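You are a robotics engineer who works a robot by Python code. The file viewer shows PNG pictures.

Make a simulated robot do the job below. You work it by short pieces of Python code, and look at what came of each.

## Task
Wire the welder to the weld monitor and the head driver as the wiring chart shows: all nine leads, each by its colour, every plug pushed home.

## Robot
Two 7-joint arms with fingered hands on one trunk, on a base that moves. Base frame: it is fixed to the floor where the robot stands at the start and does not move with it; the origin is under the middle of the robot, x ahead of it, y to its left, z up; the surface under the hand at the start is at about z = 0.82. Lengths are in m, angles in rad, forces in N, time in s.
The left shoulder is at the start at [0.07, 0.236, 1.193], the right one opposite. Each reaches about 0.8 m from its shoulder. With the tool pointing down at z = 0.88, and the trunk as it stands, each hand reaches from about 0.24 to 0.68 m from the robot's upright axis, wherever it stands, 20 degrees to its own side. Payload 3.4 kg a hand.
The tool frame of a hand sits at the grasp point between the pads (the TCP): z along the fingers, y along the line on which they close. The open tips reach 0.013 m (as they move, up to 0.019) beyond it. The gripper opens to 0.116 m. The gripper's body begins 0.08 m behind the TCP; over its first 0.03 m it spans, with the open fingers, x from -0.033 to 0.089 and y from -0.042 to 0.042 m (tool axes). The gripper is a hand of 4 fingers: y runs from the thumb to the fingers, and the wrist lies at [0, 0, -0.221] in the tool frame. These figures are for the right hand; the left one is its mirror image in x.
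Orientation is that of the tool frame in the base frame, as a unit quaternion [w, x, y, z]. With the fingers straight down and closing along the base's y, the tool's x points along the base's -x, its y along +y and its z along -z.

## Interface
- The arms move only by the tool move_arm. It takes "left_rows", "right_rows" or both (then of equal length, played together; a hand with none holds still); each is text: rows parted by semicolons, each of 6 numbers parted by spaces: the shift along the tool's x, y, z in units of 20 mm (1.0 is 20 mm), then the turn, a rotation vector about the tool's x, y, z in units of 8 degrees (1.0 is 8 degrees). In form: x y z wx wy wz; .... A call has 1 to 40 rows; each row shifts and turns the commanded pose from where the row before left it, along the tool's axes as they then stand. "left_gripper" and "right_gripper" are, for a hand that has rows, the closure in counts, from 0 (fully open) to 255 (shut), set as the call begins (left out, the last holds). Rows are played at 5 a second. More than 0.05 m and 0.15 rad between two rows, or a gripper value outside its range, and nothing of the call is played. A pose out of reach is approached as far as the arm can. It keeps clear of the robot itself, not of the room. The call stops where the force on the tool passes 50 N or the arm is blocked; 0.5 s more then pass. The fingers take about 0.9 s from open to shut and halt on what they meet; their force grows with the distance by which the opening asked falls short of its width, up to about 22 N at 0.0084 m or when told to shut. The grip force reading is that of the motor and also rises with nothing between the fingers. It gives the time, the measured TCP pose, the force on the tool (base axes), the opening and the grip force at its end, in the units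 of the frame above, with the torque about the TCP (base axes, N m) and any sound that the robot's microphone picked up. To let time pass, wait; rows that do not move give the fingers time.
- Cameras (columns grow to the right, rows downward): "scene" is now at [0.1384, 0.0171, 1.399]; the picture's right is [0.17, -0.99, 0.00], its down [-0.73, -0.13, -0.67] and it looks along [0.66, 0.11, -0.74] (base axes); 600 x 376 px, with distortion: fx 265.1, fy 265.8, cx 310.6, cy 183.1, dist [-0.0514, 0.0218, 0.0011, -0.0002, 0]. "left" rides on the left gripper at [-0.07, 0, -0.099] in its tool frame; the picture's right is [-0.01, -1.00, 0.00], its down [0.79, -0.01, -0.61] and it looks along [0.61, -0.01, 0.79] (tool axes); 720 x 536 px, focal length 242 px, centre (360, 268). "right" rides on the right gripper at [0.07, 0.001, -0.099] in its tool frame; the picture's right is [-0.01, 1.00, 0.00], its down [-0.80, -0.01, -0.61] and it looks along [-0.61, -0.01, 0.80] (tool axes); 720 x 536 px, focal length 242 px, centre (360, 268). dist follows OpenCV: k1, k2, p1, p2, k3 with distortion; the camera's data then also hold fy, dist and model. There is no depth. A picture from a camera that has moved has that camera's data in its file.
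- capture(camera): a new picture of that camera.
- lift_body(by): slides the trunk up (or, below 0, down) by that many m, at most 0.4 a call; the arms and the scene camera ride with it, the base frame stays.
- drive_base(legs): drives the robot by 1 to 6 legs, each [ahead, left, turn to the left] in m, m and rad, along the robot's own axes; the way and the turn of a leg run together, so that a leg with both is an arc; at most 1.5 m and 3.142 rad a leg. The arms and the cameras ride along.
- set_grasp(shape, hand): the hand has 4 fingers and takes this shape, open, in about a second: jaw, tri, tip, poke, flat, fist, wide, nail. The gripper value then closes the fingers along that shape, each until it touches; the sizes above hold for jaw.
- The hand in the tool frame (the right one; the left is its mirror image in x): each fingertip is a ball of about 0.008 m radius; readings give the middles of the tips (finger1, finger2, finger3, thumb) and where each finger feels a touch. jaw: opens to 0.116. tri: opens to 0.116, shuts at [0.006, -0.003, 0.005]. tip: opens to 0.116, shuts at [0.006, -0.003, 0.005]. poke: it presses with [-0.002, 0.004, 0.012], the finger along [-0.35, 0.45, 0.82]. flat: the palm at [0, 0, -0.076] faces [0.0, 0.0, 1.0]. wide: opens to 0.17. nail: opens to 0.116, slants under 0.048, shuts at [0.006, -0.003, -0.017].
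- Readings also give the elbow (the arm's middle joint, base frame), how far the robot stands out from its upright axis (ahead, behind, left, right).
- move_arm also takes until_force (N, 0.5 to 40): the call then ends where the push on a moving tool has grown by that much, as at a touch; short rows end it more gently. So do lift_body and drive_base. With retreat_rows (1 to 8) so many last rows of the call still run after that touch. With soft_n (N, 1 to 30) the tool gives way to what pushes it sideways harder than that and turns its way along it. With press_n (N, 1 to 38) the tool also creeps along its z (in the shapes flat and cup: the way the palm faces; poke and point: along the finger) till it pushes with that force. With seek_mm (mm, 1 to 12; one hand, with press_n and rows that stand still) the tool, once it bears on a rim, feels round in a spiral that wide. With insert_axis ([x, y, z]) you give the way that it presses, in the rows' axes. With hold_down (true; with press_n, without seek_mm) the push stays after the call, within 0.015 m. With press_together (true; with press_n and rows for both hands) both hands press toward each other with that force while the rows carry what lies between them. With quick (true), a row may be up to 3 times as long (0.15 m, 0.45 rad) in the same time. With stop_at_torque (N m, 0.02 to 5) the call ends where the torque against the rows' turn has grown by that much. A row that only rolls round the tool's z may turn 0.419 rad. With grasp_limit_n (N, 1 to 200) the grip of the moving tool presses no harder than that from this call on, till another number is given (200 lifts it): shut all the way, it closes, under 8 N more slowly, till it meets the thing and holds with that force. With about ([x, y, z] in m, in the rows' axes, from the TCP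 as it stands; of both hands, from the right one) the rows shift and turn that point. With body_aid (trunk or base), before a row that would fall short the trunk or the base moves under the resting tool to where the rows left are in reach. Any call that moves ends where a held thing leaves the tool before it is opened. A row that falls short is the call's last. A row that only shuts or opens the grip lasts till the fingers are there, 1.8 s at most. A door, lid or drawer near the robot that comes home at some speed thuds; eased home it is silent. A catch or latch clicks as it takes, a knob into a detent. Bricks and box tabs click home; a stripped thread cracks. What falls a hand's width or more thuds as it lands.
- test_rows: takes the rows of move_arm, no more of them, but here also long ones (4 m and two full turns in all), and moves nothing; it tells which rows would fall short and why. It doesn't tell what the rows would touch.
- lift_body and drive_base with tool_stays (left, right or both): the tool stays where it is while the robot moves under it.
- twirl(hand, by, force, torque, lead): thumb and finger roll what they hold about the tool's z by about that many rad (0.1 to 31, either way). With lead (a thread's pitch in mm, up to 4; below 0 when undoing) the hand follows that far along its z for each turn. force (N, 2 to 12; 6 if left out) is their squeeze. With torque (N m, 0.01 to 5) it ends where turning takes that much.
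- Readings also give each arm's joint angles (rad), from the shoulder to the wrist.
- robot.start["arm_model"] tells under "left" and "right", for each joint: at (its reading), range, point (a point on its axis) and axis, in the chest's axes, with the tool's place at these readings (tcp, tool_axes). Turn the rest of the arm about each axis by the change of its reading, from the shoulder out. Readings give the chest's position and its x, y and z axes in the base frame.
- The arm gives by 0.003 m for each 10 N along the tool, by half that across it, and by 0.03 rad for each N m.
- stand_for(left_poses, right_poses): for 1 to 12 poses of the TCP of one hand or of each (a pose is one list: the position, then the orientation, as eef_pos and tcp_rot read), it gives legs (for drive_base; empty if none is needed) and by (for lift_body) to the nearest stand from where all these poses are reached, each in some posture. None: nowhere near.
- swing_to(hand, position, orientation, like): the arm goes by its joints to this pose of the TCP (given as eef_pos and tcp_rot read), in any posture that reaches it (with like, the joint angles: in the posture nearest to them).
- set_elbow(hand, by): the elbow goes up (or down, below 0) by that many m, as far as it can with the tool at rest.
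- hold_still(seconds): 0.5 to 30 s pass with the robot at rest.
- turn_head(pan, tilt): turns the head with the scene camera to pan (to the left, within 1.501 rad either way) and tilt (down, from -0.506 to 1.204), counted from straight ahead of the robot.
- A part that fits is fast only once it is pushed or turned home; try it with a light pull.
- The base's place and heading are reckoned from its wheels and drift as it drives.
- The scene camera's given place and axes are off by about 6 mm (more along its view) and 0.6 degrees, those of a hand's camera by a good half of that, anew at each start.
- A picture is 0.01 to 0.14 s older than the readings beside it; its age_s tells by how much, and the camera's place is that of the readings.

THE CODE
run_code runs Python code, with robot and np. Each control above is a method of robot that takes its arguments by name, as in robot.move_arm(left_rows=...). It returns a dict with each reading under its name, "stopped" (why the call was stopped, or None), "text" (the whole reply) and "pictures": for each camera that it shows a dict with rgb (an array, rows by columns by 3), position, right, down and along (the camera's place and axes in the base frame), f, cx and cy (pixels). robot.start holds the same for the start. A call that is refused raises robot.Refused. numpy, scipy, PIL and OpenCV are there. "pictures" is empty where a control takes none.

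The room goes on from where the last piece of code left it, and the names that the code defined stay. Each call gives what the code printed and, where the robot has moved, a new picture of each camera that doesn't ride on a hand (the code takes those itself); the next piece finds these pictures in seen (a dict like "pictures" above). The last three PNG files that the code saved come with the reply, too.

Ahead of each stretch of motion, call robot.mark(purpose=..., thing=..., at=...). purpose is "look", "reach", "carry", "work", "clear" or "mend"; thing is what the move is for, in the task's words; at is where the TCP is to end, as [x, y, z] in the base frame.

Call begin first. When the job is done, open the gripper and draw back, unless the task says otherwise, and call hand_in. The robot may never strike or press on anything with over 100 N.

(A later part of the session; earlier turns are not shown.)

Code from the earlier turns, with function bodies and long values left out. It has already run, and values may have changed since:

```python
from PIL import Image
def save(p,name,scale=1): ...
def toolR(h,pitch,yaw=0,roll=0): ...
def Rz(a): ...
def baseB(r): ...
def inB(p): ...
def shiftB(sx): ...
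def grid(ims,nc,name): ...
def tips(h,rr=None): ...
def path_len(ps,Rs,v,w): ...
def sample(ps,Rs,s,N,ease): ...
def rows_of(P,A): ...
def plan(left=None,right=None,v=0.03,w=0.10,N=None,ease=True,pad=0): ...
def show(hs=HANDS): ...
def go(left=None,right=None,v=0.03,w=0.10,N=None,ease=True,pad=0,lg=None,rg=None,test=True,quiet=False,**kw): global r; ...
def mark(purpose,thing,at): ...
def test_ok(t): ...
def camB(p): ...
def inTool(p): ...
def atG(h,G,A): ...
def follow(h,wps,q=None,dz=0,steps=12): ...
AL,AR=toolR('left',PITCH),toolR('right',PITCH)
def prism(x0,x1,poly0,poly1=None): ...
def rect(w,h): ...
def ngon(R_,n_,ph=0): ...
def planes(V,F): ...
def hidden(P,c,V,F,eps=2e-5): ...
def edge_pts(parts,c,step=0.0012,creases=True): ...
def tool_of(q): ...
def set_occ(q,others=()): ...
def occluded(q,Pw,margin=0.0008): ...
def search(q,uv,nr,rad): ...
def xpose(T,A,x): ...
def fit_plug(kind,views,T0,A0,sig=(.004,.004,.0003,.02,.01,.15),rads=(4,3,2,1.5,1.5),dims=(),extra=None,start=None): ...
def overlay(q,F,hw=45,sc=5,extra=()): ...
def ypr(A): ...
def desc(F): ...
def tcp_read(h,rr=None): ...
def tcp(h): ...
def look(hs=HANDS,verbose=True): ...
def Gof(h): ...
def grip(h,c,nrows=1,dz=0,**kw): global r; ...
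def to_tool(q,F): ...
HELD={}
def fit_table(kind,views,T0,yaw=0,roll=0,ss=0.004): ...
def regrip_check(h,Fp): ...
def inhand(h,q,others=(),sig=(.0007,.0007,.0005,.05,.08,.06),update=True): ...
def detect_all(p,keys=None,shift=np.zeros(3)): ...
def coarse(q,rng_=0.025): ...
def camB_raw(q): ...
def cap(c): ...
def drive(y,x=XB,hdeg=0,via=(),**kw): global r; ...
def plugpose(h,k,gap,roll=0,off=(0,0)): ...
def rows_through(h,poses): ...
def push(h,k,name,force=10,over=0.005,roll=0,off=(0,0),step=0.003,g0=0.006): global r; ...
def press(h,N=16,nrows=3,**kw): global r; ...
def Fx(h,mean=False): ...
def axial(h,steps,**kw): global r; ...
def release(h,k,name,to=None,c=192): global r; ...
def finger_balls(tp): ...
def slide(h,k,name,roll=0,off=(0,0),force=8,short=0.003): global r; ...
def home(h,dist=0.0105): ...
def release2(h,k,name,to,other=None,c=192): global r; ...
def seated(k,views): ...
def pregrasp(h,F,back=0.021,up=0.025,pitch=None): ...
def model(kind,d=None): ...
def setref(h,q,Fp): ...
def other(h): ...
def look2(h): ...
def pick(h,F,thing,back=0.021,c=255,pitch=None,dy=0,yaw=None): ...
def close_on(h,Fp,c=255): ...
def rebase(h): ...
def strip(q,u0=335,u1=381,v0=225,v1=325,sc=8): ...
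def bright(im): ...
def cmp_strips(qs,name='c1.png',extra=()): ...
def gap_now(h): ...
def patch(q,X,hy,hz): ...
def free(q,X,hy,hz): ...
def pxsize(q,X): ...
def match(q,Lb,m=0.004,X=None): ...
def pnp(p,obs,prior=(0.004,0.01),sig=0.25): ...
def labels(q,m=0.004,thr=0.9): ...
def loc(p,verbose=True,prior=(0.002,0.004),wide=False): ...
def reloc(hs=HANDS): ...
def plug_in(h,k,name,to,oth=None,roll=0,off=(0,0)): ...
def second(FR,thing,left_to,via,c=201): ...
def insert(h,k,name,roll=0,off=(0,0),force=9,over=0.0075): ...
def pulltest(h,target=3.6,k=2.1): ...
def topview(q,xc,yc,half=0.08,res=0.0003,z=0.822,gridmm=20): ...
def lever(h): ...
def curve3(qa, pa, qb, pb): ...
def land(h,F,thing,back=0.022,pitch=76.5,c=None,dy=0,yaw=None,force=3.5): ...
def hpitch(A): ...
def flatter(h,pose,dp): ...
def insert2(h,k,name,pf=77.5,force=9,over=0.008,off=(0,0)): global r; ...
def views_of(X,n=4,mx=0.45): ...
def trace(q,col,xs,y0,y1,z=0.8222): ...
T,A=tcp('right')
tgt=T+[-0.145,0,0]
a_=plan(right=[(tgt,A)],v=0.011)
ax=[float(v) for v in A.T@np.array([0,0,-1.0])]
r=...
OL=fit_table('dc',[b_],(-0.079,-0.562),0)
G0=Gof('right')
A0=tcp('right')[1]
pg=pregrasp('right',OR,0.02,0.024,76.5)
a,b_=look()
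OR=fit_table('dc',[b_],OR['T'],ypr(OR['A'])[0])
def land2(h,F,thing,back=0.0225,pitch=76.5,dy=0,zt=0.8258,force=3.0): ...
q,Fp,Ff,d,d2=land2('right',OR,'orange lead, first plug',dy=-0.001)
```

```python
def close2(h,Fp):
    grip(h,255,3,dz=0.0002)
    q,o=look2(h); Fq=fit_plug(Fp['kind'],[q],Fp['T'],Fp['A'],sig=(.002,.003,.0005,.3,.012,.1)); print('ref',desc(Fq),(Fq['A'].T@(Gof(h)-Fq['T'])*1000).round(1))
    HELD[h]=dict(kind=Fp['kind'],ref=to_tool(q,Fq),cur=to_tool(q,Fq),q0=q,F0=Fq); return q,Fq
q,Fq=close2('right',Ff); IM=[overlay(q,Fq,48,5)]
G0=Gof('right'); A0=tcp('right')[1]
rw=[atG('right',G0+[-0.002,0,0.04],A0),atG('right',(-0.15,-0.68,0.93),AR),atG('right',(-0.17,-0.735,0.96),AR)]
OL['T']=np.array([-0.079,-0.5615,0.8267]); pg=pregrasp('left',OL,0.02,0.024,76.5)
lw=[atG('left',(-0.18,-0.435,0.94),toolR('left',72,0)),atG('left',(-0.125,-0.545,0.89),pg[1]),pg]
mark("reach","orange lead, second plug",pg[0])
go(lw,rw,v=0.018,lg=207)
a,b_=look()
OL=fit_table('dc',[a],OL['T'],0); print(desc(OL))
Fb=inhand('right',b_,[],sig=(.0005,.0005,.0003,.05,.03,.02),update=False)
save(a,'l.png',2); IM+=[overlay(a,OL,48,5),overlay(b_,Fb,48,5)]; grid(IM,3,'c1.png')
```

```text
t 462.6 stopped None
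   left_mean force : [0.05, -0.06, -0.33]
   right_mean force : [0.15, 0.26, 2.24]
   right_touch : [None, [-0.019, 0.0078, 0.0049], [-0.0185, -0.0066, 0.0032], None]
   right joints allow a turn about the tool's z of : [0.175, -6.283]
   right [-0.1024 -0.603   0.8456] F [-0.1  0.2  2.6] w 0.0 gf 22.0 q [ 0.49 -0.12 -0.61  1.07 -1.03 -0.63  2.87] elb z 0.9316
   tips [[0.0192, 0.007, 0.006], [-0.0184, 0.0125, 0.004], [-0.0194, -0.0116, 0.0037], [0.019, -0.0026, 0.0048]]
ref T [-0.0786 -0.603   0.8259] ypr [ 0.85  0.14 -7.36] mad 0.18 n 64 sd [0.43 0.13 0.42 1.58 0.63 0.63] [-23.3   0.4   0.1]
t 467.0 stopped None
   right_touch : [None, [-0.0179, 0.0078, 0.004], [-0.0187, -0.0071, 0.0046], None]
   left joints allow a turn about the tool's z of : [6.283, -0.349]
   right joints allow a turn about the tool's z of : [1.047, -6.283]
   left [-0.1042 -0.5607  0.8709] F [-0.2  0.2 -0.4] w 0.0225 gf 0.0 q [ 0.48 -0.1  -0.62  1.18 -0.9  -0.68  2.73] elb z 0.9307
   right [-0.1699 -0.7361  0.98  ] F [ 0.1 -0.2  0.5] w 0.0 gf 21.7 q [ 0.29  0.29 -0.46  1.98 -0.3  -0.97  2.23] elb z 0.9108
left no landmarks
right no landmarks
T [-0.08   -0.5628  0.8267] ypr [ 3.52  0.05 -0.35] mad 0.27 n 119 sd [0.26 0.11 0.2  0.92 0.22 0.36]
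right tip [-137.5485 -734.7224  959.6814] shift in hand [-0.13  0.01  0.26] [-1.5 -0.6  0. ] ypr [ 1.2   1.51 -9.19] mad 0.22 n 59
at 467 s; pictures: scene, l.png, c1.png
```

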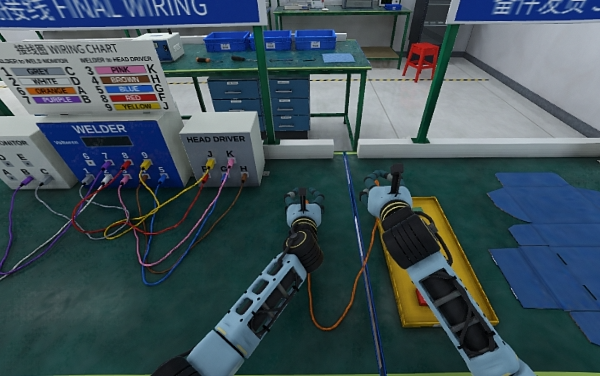

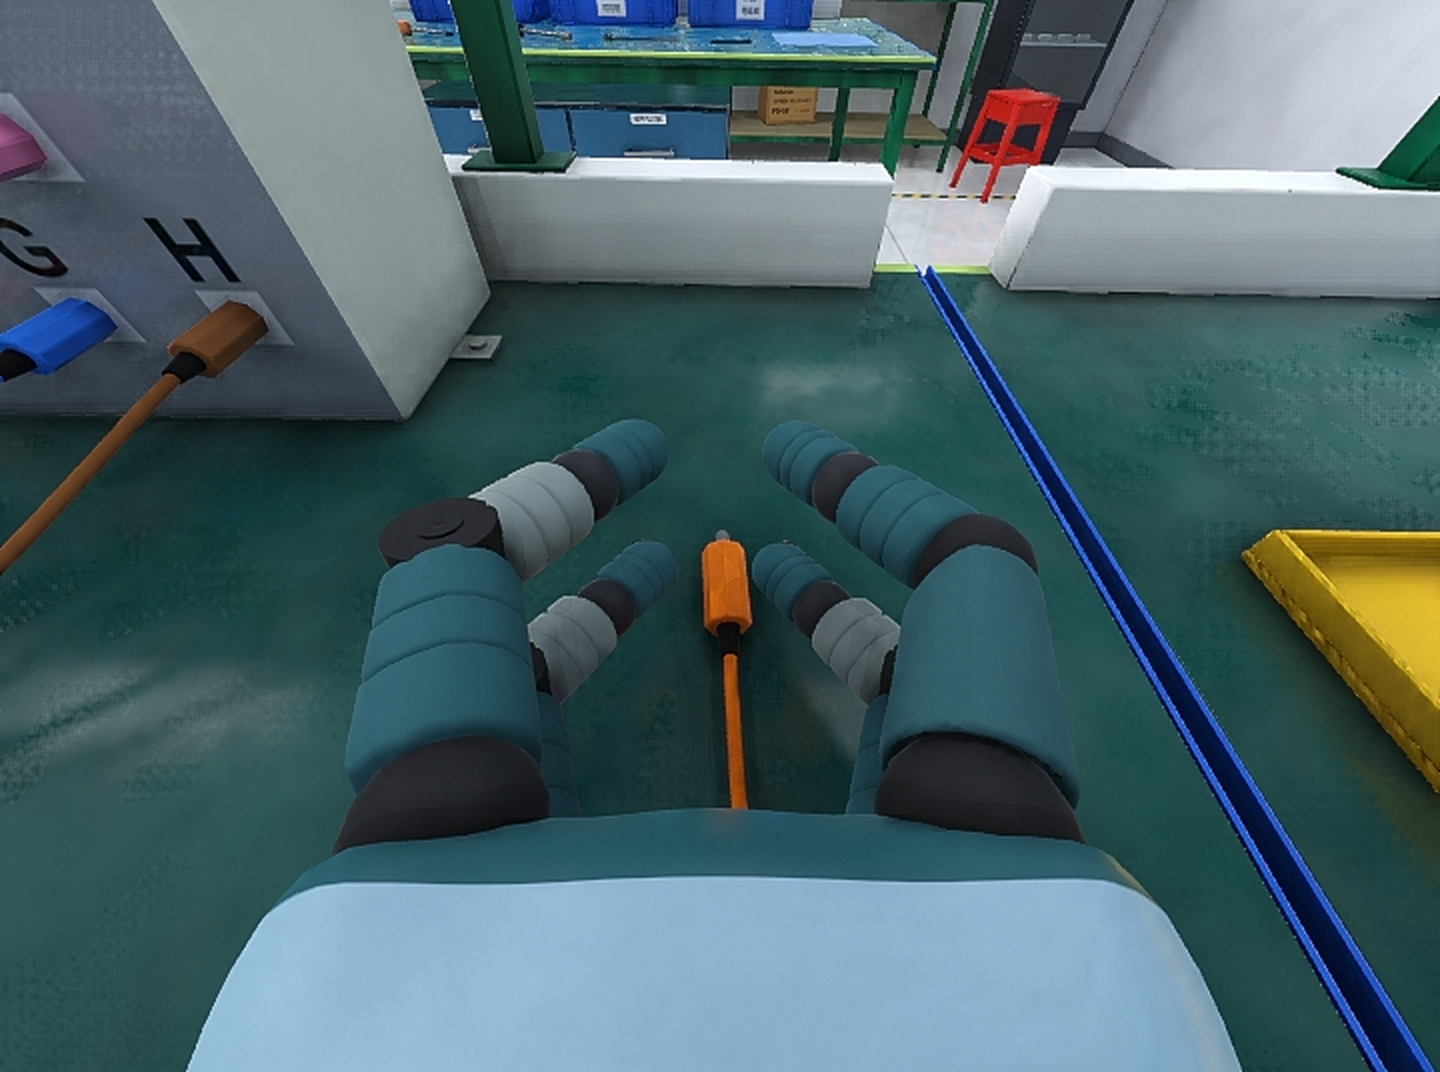

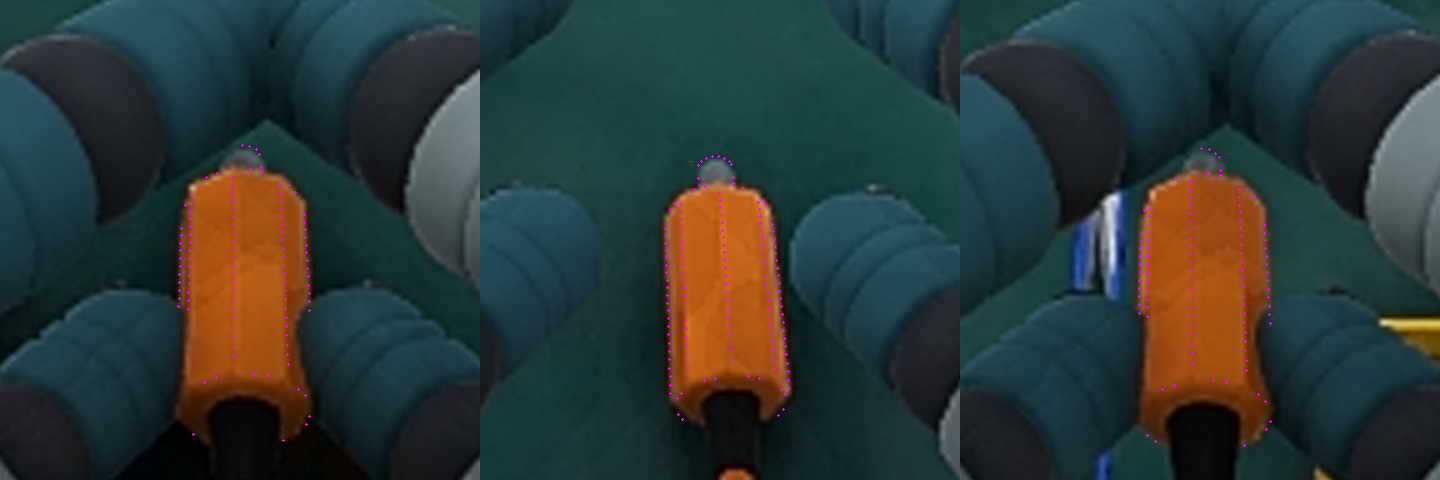

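```python
q,Fp,Ff,d,d2=land2('left',OL,'orange lead, second plug',back=0.0228,pitch=76,dy=0.0005,zt=0.8262)
IM=[overlay(q,Ff,48,5)]
dm=(d+d2)/2
if abs(dm[0]+0.0228)<0.0025 and abs(dm[1])<0.003 and dm[2]<0.0015:
    q,Fq=close2('left',Ff); IM.append(overlay(q,Fq,48,5))
    yb=baseB(r)[1]; G0=Gof('left'); A0=tcp('left')[1]
    lw=[atG('left',G0+[-0.002,0.002,0.04],A0),atG('left',(-0.17,yb+0.10,1.0),AL),atG('left',(-0.22,yb+0.14,1.17),AL)]
    rw=[atG('right',(-0.19,yb-0.145,1.03),AR),atG('right',(-0.22,yb-0.14,1.17),AR)]
    mark("carry","orange lead to sockets A and 6",lw[-1][0])
    go(lw,rw,v=0.028)
grid(IM,2,'c1.png')
```

```text
t 468.7 stopped None
   left_touch : [None, [0.0247, 0.0191, 0.0074], [0.0261, -0.0197, 0.0053], None]
   right_touch : [None, [-0.0181, 0.0073, 0.0039], [-0.0194, -0.0063, 0.0041], None]
   left joints allow a turn about the tool's z of : [6.283, 0.0]
   left [-0.1027 -0.5625  0.8459] F [0.2 0.1 1.8] w 0.0225 gf 0.2 q [ 0.51 -0.15 -0.62  1.04 -1.05 -0.69  2.9 ] elb z 0.9391
table prior [-21.5   2.9  -0.3] T [-0.0808 -0.5641  0.8266] ypr [ 3.52  0.02 -1.3 ] mad 0.33 n 116 sd [0.27 0.11 0.19 0.87 0.22 0.35]
free z [-23.5   3.    2. ] T [-0.0788 -0.564   0.8243] ypr [ 3.59  0.1  -2.92] mad 0.21 n 114 sd [0.69 0.1  0.72 1.19 0.5  0.34]
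t 470.4 stopped None
   left_mean force : [-0.32, -0.13, 2.39]
   left_touch : [None, [0.0198, 0.0064, 0.0045], [0.0192, -0.0086, 0.0052], None]
   right_mean force : [0.17, 0.04, -0.25]
   right_touch : [None, [-0.018, 0.0086, 0.004], [-0.0189, -0.0068, 0.004], None]
   left joints allow a turn about the tool's z of : [6.283, 0.0]
   left [-0.1028 -0.5627  0.8458] F [ 0.8 -0.9  2.5] w 0.0036 gf 21.9 q [ 0.51 -0.15 -0.62  1.04 -1.05 -0.69  2.9 ] elb z 0.9376
   tips [[-0.0197, 0.0047, 0.003], [0.0191, 0.0124, 0.0048], [0.019, -0.0121, 0.0049], [-0.0187, -0.0054, 0.0024]]
ref T [-0.0787 -0.5632  0.8242] ypr [ 3.95  0.03 -9.84] mad 0.17 n 69 sd [0.45 0.14 0.44 1.43 0.63 0.66] [-23.7   1.8   2.3]
t 474.6 stopped None
   left_touch : [None, [0.0192, 0.0069, 0.0048], [0.0193, -0.0079, 0.0057], None]
   right_touch : [None, [-0.0176, 0.0072, 0.0034], [-0.0193, -0.0066, 0.0037], None]
   left joints allow a turn about the tool's z of : [6.283, -0.698]
   right joints allow a turn about the tool's z of : [1.047, -6.283]
   left [-0.222  -0.4496  1.189 ] F [-1.  -0.   0.5] w 0.0036 gf 22.1 q [ 0.72  0.03 -0.37  2.2  -0.18 -1.64  1.89] elb z 0.9719
   right [-0.219  -0.7276  1.189 ] F [0.1 0.5 0. ] w 0.0 gf 22.0 q [ 0.76  0.16 -0.4   2.21 -0.08 -1.64  1.99] elb z 0.9818
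at 475 s; pictures: scene, c1.png
```

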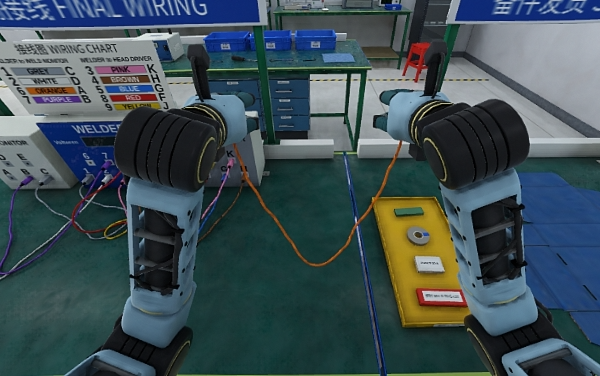

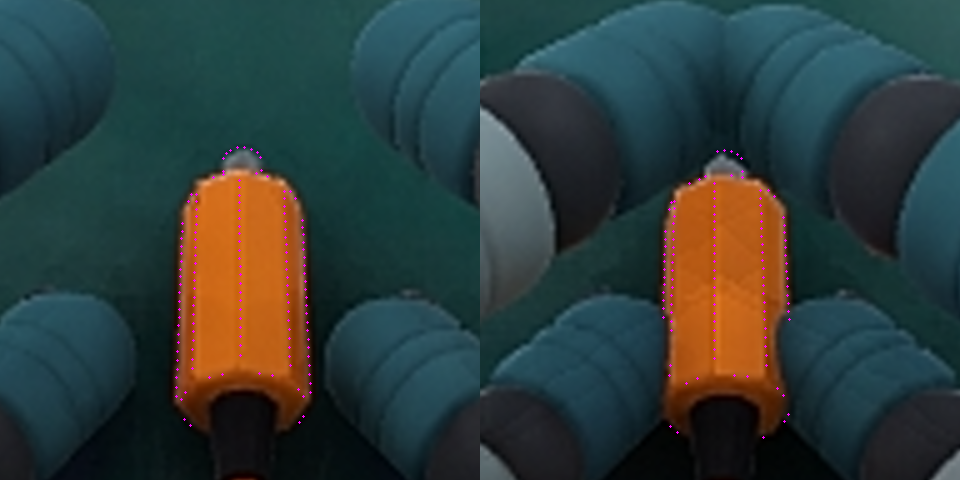

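```python
mark("carry","orange lead to sockets A and 6",plugpose('right','6',0.012)[0])
drive(0.2325)
pp=plugpose('right','6',0.06)
lw=[atG('left',(-0.205,0.35,1.04),AL),atG('left',(-0.17,0.315,0.945),toolR('left',74,0))]
rw=[atG('right',(-0.185,0.087,1.03),AR),pp]
go(lw,rw,v=0.025)
reloc()
a,b_=look()
for i in range(2):
    F=inhand('right',b_,[a],sig=(.0007,.0007,.001,.05,.03,.02)); rebase('right'); print(F['A'].T@(Gof('right')-F['T'])*1000)
pp=plugpose('right','6',0.012)
go(right=[pp],v=0.015)
a,b_=look()
F=inhand('right',b_,[a],sig=(.0005,.0005,.0005,.05,.02,.02)); print(hpitch(tcp('right')[1]), F['A'].T@(Gof('right')-F['T'])*1000)
save(b_,'r.png',2); IM=[overlay(b_,F,40,6),overlay(a,F,24,10)]; grid(IM,2,'c1.png')
```

```text
drive None [-0.7907  0.2258  0.6387] {'left_touch': [None, [0.0189, 0.0066, 0.0049], [0.0192, -0.0082, 0.0054], None], 'right_touch': [None, [-0.0177, 0.0076, 0.0038], [-0.0188, -0.0073, 0.0042], None]}
t 492.5 stopped None
   left_touch : [None, [0.0188, 0.0065, 0.0044], [0.0191, -0.008, 0.005], None]
   right_touch : [None, [-0.0175, 0.0072, 0.0036], [-0.0185, -0.0068, 0.0036], None]
   left joints allow a turn about the tool's z of : [6.283, -0.524]
   right joints allow a turn about the tool's z of : [1.047, -6.283]
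   left [-0.1699  0.3152  0.9641] F [-0.1  0.1  0.1] w 0.0036 gf 21.8 q [ 0.29  0.08 -0.54  1.87 -0.49 -0.98  2.22] elb z 0.9056
   right [-0.0922  0.0871  0.9445] F [-0.6  0.  -0.3] w 0.0 gf 22.2 q [ 0.44  0.17 -0.48  1.57 -0.45 -0.74  2.35] elb z 0.9282
left loc 17 d [-0.7  0.8  0.6] mm [-0.01 -0.   -0.61] deg res 0.03
right loc 13 d [-2.7 -1.4 -0.6] mm [-0.06 -0.05 -0.51] deg res 0.042
B shift [-3.6981 -2.3699] -0.56 base [-0.7922  0.2311  0.0775]
left loc 17 d [-0.2  0.7  0.6] mm [-0.01 -0.02 -0.06] deg res 0.035
right loc 13 d [ 0.1 -0.7 -0.6] mm [-0.06 -0.04  0.05] deg res 0.041
right tip [-63.1502  86.4917 925.3617] shift in hand [-0.76 -0.3   1.65] [ 0.9 -1.2 -0.7] ypr [-1.13 -1.33 -6.85] mad 0.24 n 148
[-22.6986  -0.8888  -0.2876]
right tip [-63.2691  86.4622 925.3905] shift in hand [-0.12 -0.01  0.03] [ 0.1 -0.  -0.1] ypr [-1.27 -1.35 -6.75] mad 0.25 n 147
[-22.5788  -0.93    -0.3112]
t 494.2 stopped None
   left_touch : [None, [0.0202, 0.0071, 0.0045], [0.019, -0.0081, 0.004], None]
   right_touch : [None, [-0.0189, 0.0081, 0.0045], [-0.0195, -0.0064, 0.0037], None]
   right joints allow a turn about the tool's z of : [1.222, -6.283]
   right [-0.0448  0.0895  0.9433] F [-0.8  0.9 -0.8] w 0.0 gf 22.3 q [ 0.63  0.13 -0.5   1.29 -0.38 -0.64  2.34] elb z 0.9539
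left loc 15 d [-0.2  0.7  0.6] mm [-0.01 -0.01 -0.06] deg res 0.034
right loc 7 d [-0.6 -0.6 -0.6] mm [-0.05 -0.02  0.02] deg res 0.052
right tip [-11.9489  89.8551 923.3287] shift in hand [-0.05 -0.02  0.06] [-0.9 -0.1 -0.1] ypr [-0.08 -0.28 -7.67] mad 0.25 n 138
76.06164827198815 [-22.5275  -0.9505  -0.3593]
at 494 s; pictures: scene, r.png, c1.png
```

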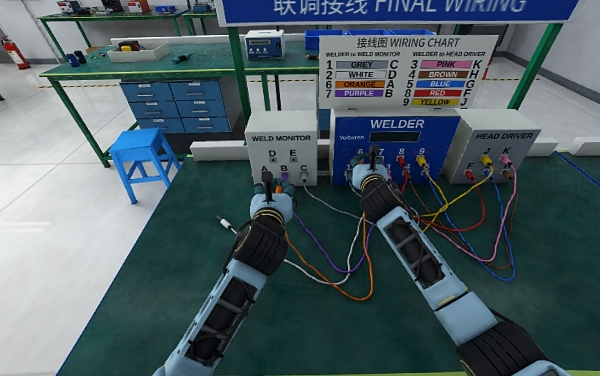

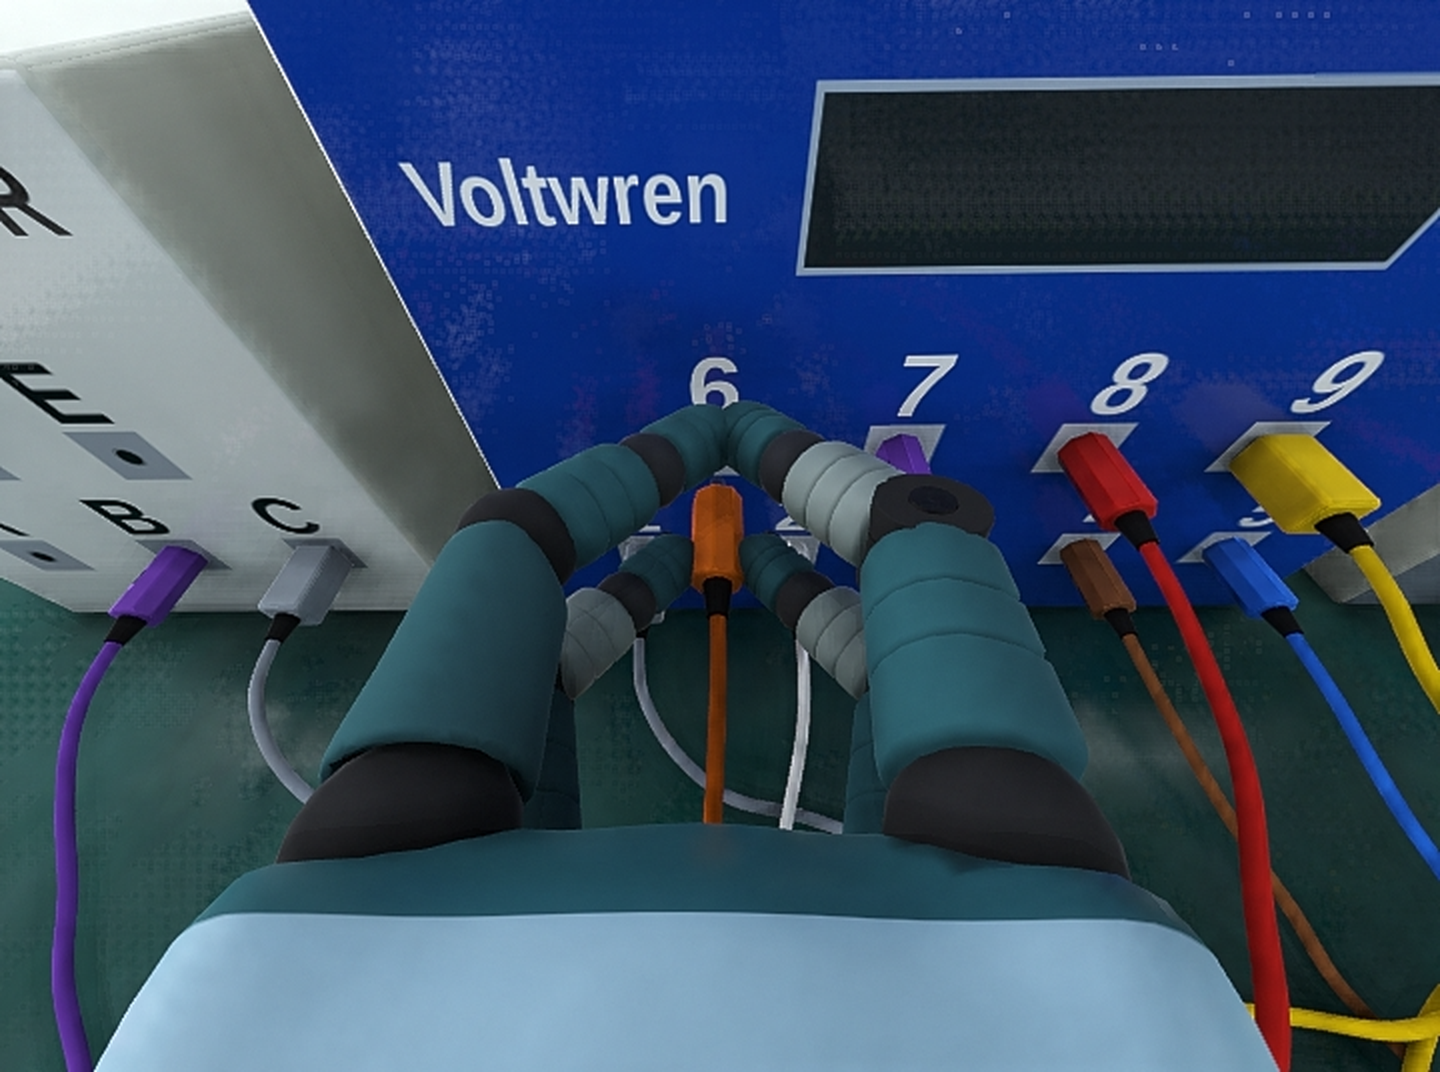

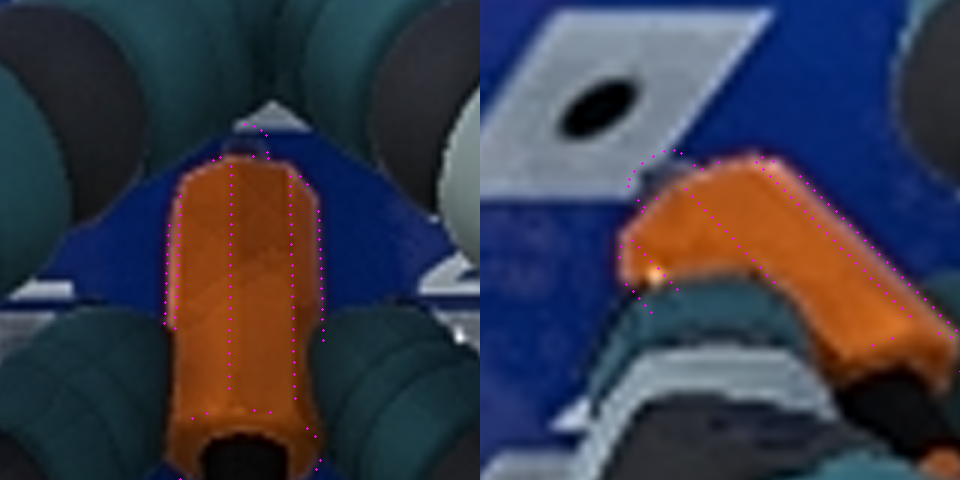

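```python
ok=insert2('right','6','orange lead, plug in 6',pf=78); print(ok)
a,b_=look(); Fs=seated('6',[b_,a]); print(hpitch(tcp('right')[1]))
IM=[overlay(b_,Fs,30,8),overlay(a,Fs,24,10)]
if ok and Fs['T'][0]>-0.001:
    fx=pulltest('right',target=3.5)
    if fx>1.0:
        pp=plugpose('left','A',0.014); lw=[atG('left',(-0.10,0.368,0.89),pp[1]),pp]
        release2('right','6','orange lead, plug in 6',[atG('right',(-0.085,0.092,0.95),AR),atG('right',(-0.18,0.15,0.95),AR)],lw,c=200)
        a,b_=look(); F6=seated('6',[b_])
        for i in range(3):
            Fl=inhand('left',a,[b_],sig=(.001,.0007,.0012,.05,.03,.02)); rebase('left'); print(Fl['A'].T@(Gof('left')-Fl['T'])*1000)
        IM+=[overlay(b_,F6,30,8),overlay(a,Fl,40,6),overlay(b_,Fl,24,10)]; save(a,'l.png',2)
grid(IM,3,'c1.png')
```

```text
t 495.9 stopped None
   left_touch : [None, [0.0192, 0.0067, 0.0057], [0.0174, -0.0078, 0.0051], None]
   right_touch : [None, [-0.0188, 0.0085, 0.0039], [-0.0188, -0.0071, 0.0041], None]
   right joints allow a turn about the tool's z of : [1.222, -6.283]
   right [-0.0274  0.0892  0.9435] F [-5.5 -0.1 -1.5] w 0.0 gf 22.1 q [ 0.69  0.1  -0.48  1.18 -0.37 -0.6   2.34] elb z 0.9678
   depth 5.6 mm
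t 497.1 stopped None
   left_touch : [None, [0.0194, 0.0061, 0.0045], [0.019, -0.0075, 0.0047], None]
   right_touch : [None, [-0.0186, 0.0077, 0.004], [-0.0196, -0.0068, 0.0039], None]
   right joints allow a turn about the tool's z of : [1.222, -6.283]
   heard : snap
   right [-0.0213  0.0894  0.9441] F [-15.9  -0.9   0.7] w 0.0 gf 21.9 q [ 0.7   0.07 -0.46  1.11 -0.46 -0.53  2.39] elb z 0.966
   F [-15.9  -0.9   0.7] lever z mm -17.3
True
left loc 13 d [ 0.5 -0.   1.3] mm [0.07 0.05 0.04] deg res 0.029
right loc 4 d [-0.1 -0.7 -1.6] mm [ 0.08 -0.06 -0.01] deg res 0.011
seated 6 gap -0.0 mm T [0.     0.0901 0.9235] ypr [ 0.03  0.01 -6.45] mad 0.21 n 119 sd [0.26 0.12 0.16 1.29 0.6  0.57]
77.81775620277517
t 498.3 stopped None
   left_touch : [None, [0.0196, 0.0065, 0.0049], [0.0186, -0.0084, 0.0051], None]
   right_touch : [None, [-0.0195, 0.0078, 0.0036], [-0.0193, -0.0067, 0.0041], None]
   right joints allow a turn about the tool's z of : [1.222, -6.283]
   right [-0.0225  0.0892  0.9433] F [ 1.  -1.2  0.6] w 0.0 gf 22.5 q [ 0.68  0.08 -0.46  1.15 -0.46 -0.54  2.39] elb z 0.9668
t 498.8 stopped None
   left_touch : [None, [0.0186, 0.0066, 0.0044], [0.019, -0.0071, 0.0058], None]
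   right_touch : [None, [-0.0191, 0.0075, 0.004], [-0.0192, -0.0076, 0.0038], None]
   right joints allow a turn about the tool's z of : [1.222, -6.283]
   right [-0.023   0.089   0.9432] F [5.6 0.2 0.4] w 0.0 gf 22.5 q [ 0.67  0.08 -0.46  1.16 -0.47 -0.54  2.39] elb z 0.9652
   pull 5.6 N
t 502.9 stopped None
   left_touch : [None, [0.0192, 0.0071, 0.0051], [0.0192, -0.0076, 0.005], None]
   left joints allow a turn about the tool's z of : [6.283, -1.047]
   right joints allow a turn about the tool's z of : [0.698, -6.283]
   left [-0.0476  0.3772  0.8894] F [ 0.8  0.  -0.4] w 0.0036 gf 22.4 q [ 0.54  0.07 -0.4   1.18 -0.53 -0.46  2.38] elb z 0.9417
   right [-0.1833  0.1499  0.9691] F [0.1 0.2 0.7] w 0.0272 gf 0.1 q [ 0.3   0.13 -0.6   1.92 -0.51 -1.03  2.3 ] elb z 0.9075
left loc 6 d [-0.2 -0.3  1.7] mm [-0.07 -0.06  0.09] deg res 0.055
right loc 19 d [ 0.9 -1.7  0.3] mm [-0.03  0.03  0.12] deg res 0.034
seated 6 gap 0.7 mm T [-0.0007  0.0899  0.9236] ypr [  0.12  -0.38 -10.12] mad 0.19 n 94 sd [0.83 0.22 0.35 2.3  0.88 0.58]
left tip [-14.9266 376.0231 870.2337] shift in hand [-0.47  0.06  0.69] [ 1.2 -0.2 -0.1] ypr [-0.13 -0.83 -8.81] mad 0.28 n 128
[-23.7565  -0.5673  -0.4196]
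left tip [-15.0296 375.9936 870.288 ] shift in hand [-0.1  -0.03  0.06] [ 0.1  0.1 -0.1] ypr [-0.21 -0.77 -8.73] mad 0.28 n 127
[-23.6531  -0.5678  -0.5114]
left tip [-15.0513 375.9859 870.2876] shift in hand [-0.02 -0.    0.01] [ 0.1  0.1 -0. ] ypr [-0.24 -0.71 -8.64] mad 0.28 n 127
[-23.6306  -0.5763  -0.5422]
at 503 s; pictures: scene, l.png, c1.png
```

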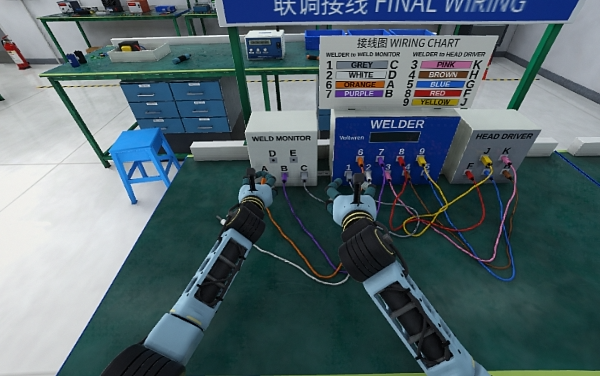

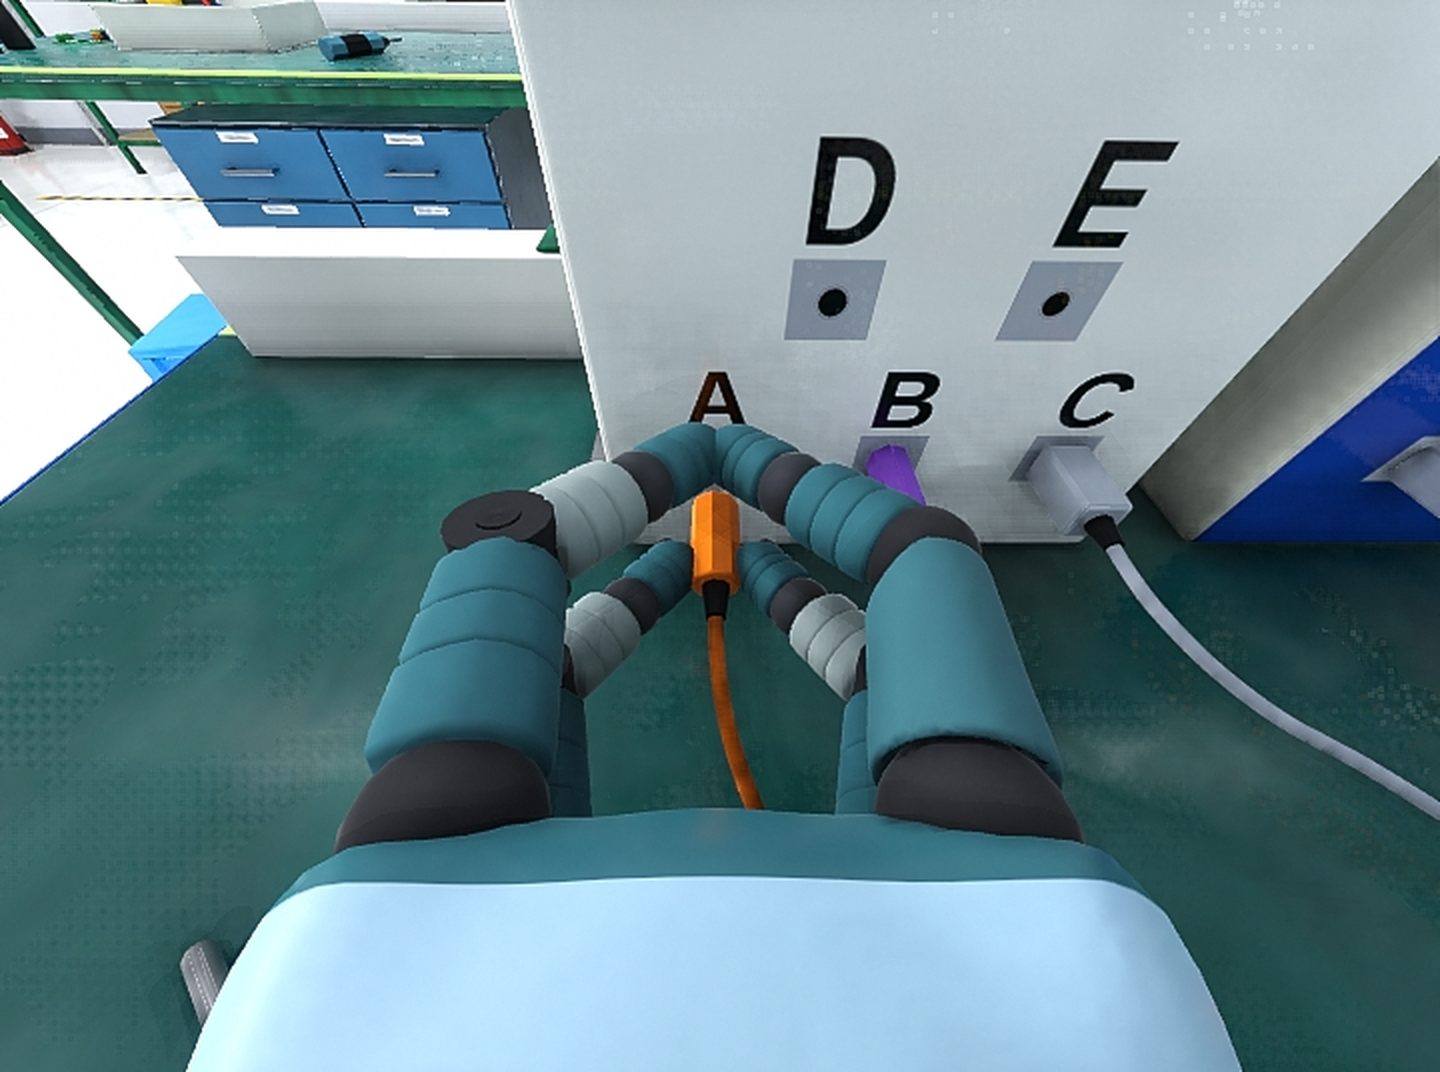

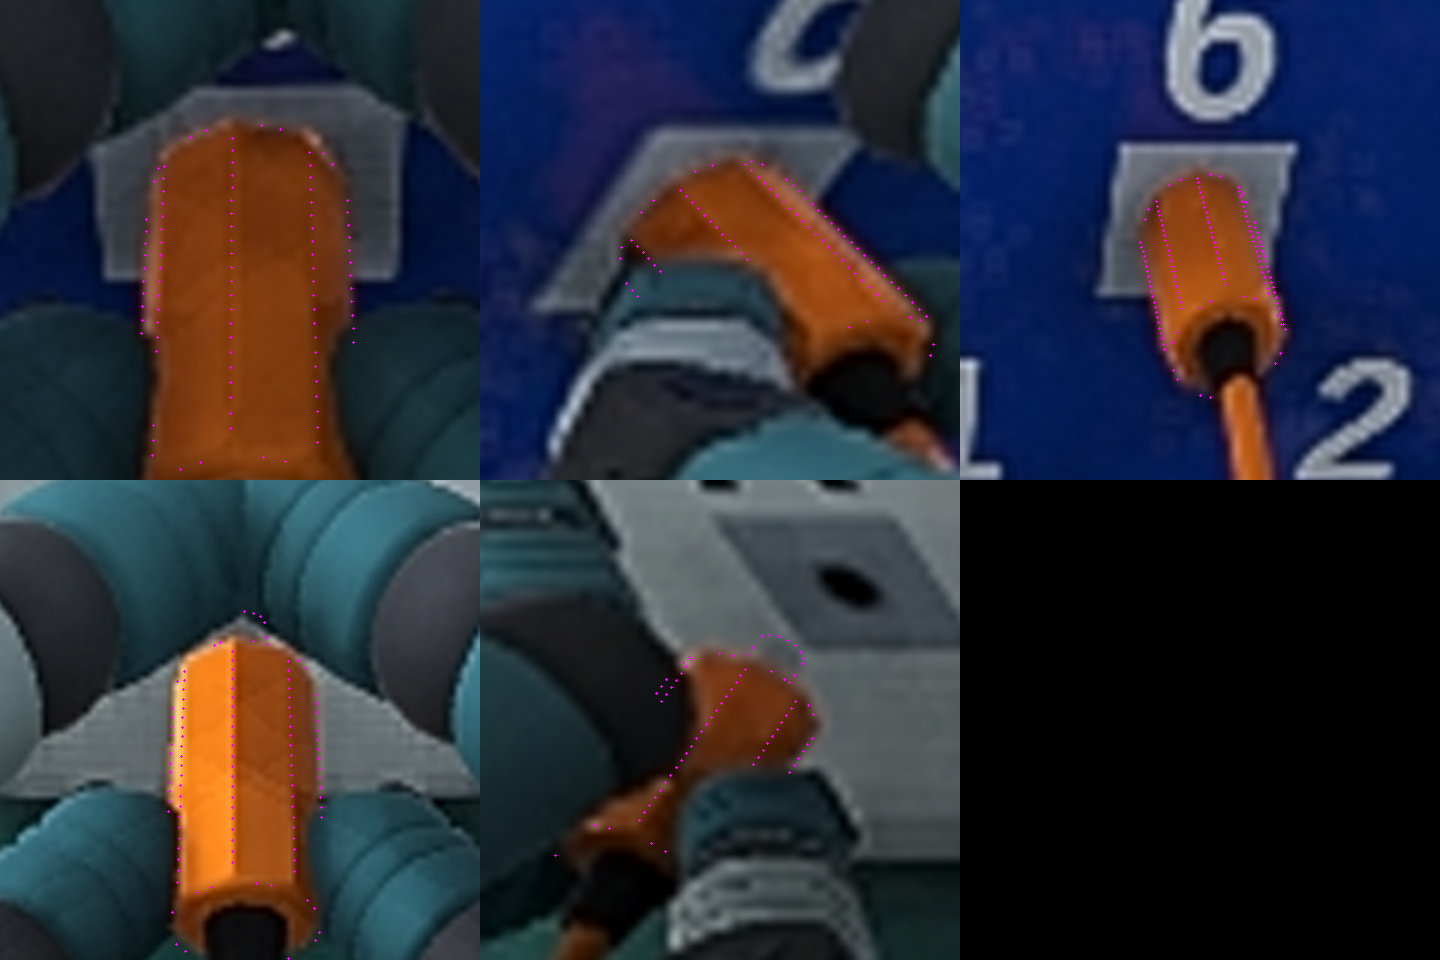

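```python
ok=insert2('left','A','orange lead, plug in A',pf=78); print(ok)
a,b_=look(); Fs=seated('A',[a,b_]); print(hpitch(tcp('left')[1]))
IM=[overlay(a,Fs,30,8),overlay(b_,Fs,24,10)]
scB=inB(cap('scene'))
if ok and Fs['T'][0]>-0.001:
    fx=pulltest('left',target=3.5)
    if fx>1.0:
        release2('left','A','orange lead, plug in A',[atG('left',(-0.09,0.378,0.895),AL),atG('left',(-0.175,0.44,0.895),toolR('left',76,22))],c=200)
        a,b_=look(); FA=seated('A',[a,b_]); IM+=[overlay(a,FA,30,8),overlay(b_,FA,24,10)]; save(a,'l.png',2)
        Image.fromarray(topview(a,-0.17,0.45,0.1,0.0003)).save('c2.png')
grid(IM,2,'c1.png')
```

```text
t 504.7 stopped None
   left_touch : [None, [0.0186, 0.0066, 0.0052], [0.019, -0.0082, 0.005], None]
   left joints allow a turn about the tool's z of : [6.283, -1.222]
   left [-0.0297  0.375   0.8868] F [-6.5  0.4  0.2] w 0.0035 gf 22.0 q [ 0.62  0.02 -0.37  1.03 -0.58 -0.42  2.4 ] elb z 0.9562
   depth 2.8 mm
left tip [  3.9775 374.958  868.15  ] shift in hand [ 0.41 -0.02  0.08] [ 0.6 -0.3 -0.2] ypr [ 0.13 -0.37 -7.62] mad 0.21 n 83
   body gap 5.0 mm 6
t 506.0 stopped None
   left_touch : [None, [0.0193, 0.0072, 0.004], [0.0192, -0.0077, 0.005], None]
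   left joints allow a turn about the tool's z of : [6.283, -1.222]
   heard : snap
   left [-0.0234  0.3748  0.888 ] F [-17.5   1.5   1.3] w 0.0036 gf 21.9 q [ 0.65 -0.02 -0.32  0.95 -0.7  -0.35  2.47] elb z 0.9583
   F [-17.5   1.5   1.3] lever z mm -19.9
True
left loc 5 d [-1.  -0.5  0.5] mm [-0.05 -0.12  0.09] deg res 0.07
right loc 17 d [ 0.1 -1.4 -1.4] mm [ 0.05 -0.01  0.01] deg res 0.037
seated A gap 0.2 mm T [-0.0002  0.3749  0.8685] ypr [ 0.01 -0.4  -7.74] mad 0.23 n 95 sd [0.4  0.12 0.32 1.18 0.95 0.46]
77.79373977768408
t 507.1 stopped None
   left_touch : [None, [0.0186, 0.0072, 0.0047], [0.019, -0.0071, 0.0054], None]
   left joints allow a turn about the tool's z of : [6.283, -1.222]
   left [-0.0244  0.3746  0.8876] F [1.5 1.6 1.9] w 0.0036 gf 21.9 q [ 0.62 -0.01 -0.32  1.   -0.69 -0.36  2.46] elb z 0.9543
   pull 1.5 N
t 510.3 stopped None
   left joints allow a turn about the tool's z of : [6.283, -0.524]
   left [-0.1762  0.4411  0.9136] F [-0.1 -0.1 -0.7] w 0.0249 gf 0.1 q [ 0.14  0.04 -0.36  1.8  -0.87 -0.95  2.49] elb z 0.8924
   right [-0.1838  0.1497  0.9698] F [0.9 0.1 0.6] w 0.0272 gf 0.0 q [ 0.3   0.13 -0.6   1.91 -0.51 -1.02  2.3 ] elb z 0.907
left loc 7 d [1.2 0.  0.4] mm [ 0.06 -0.05  0.08] deg res 0.034
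right loc 18 d [-0.3 -1.5 -0.3] mm [-0.04  0.08  0.06] deg res 0.041
seated A gap 0.3 mm T [-0.0003  0.3751  0.8684] ypr [ 0.29 -1.68 -6.67] mad 0.19 n 217 sd [0.34 0.13 0.17 1.17 0.55 0.43]
at 510 s; pictures: scene, l.png, c2.png, c1.png
```

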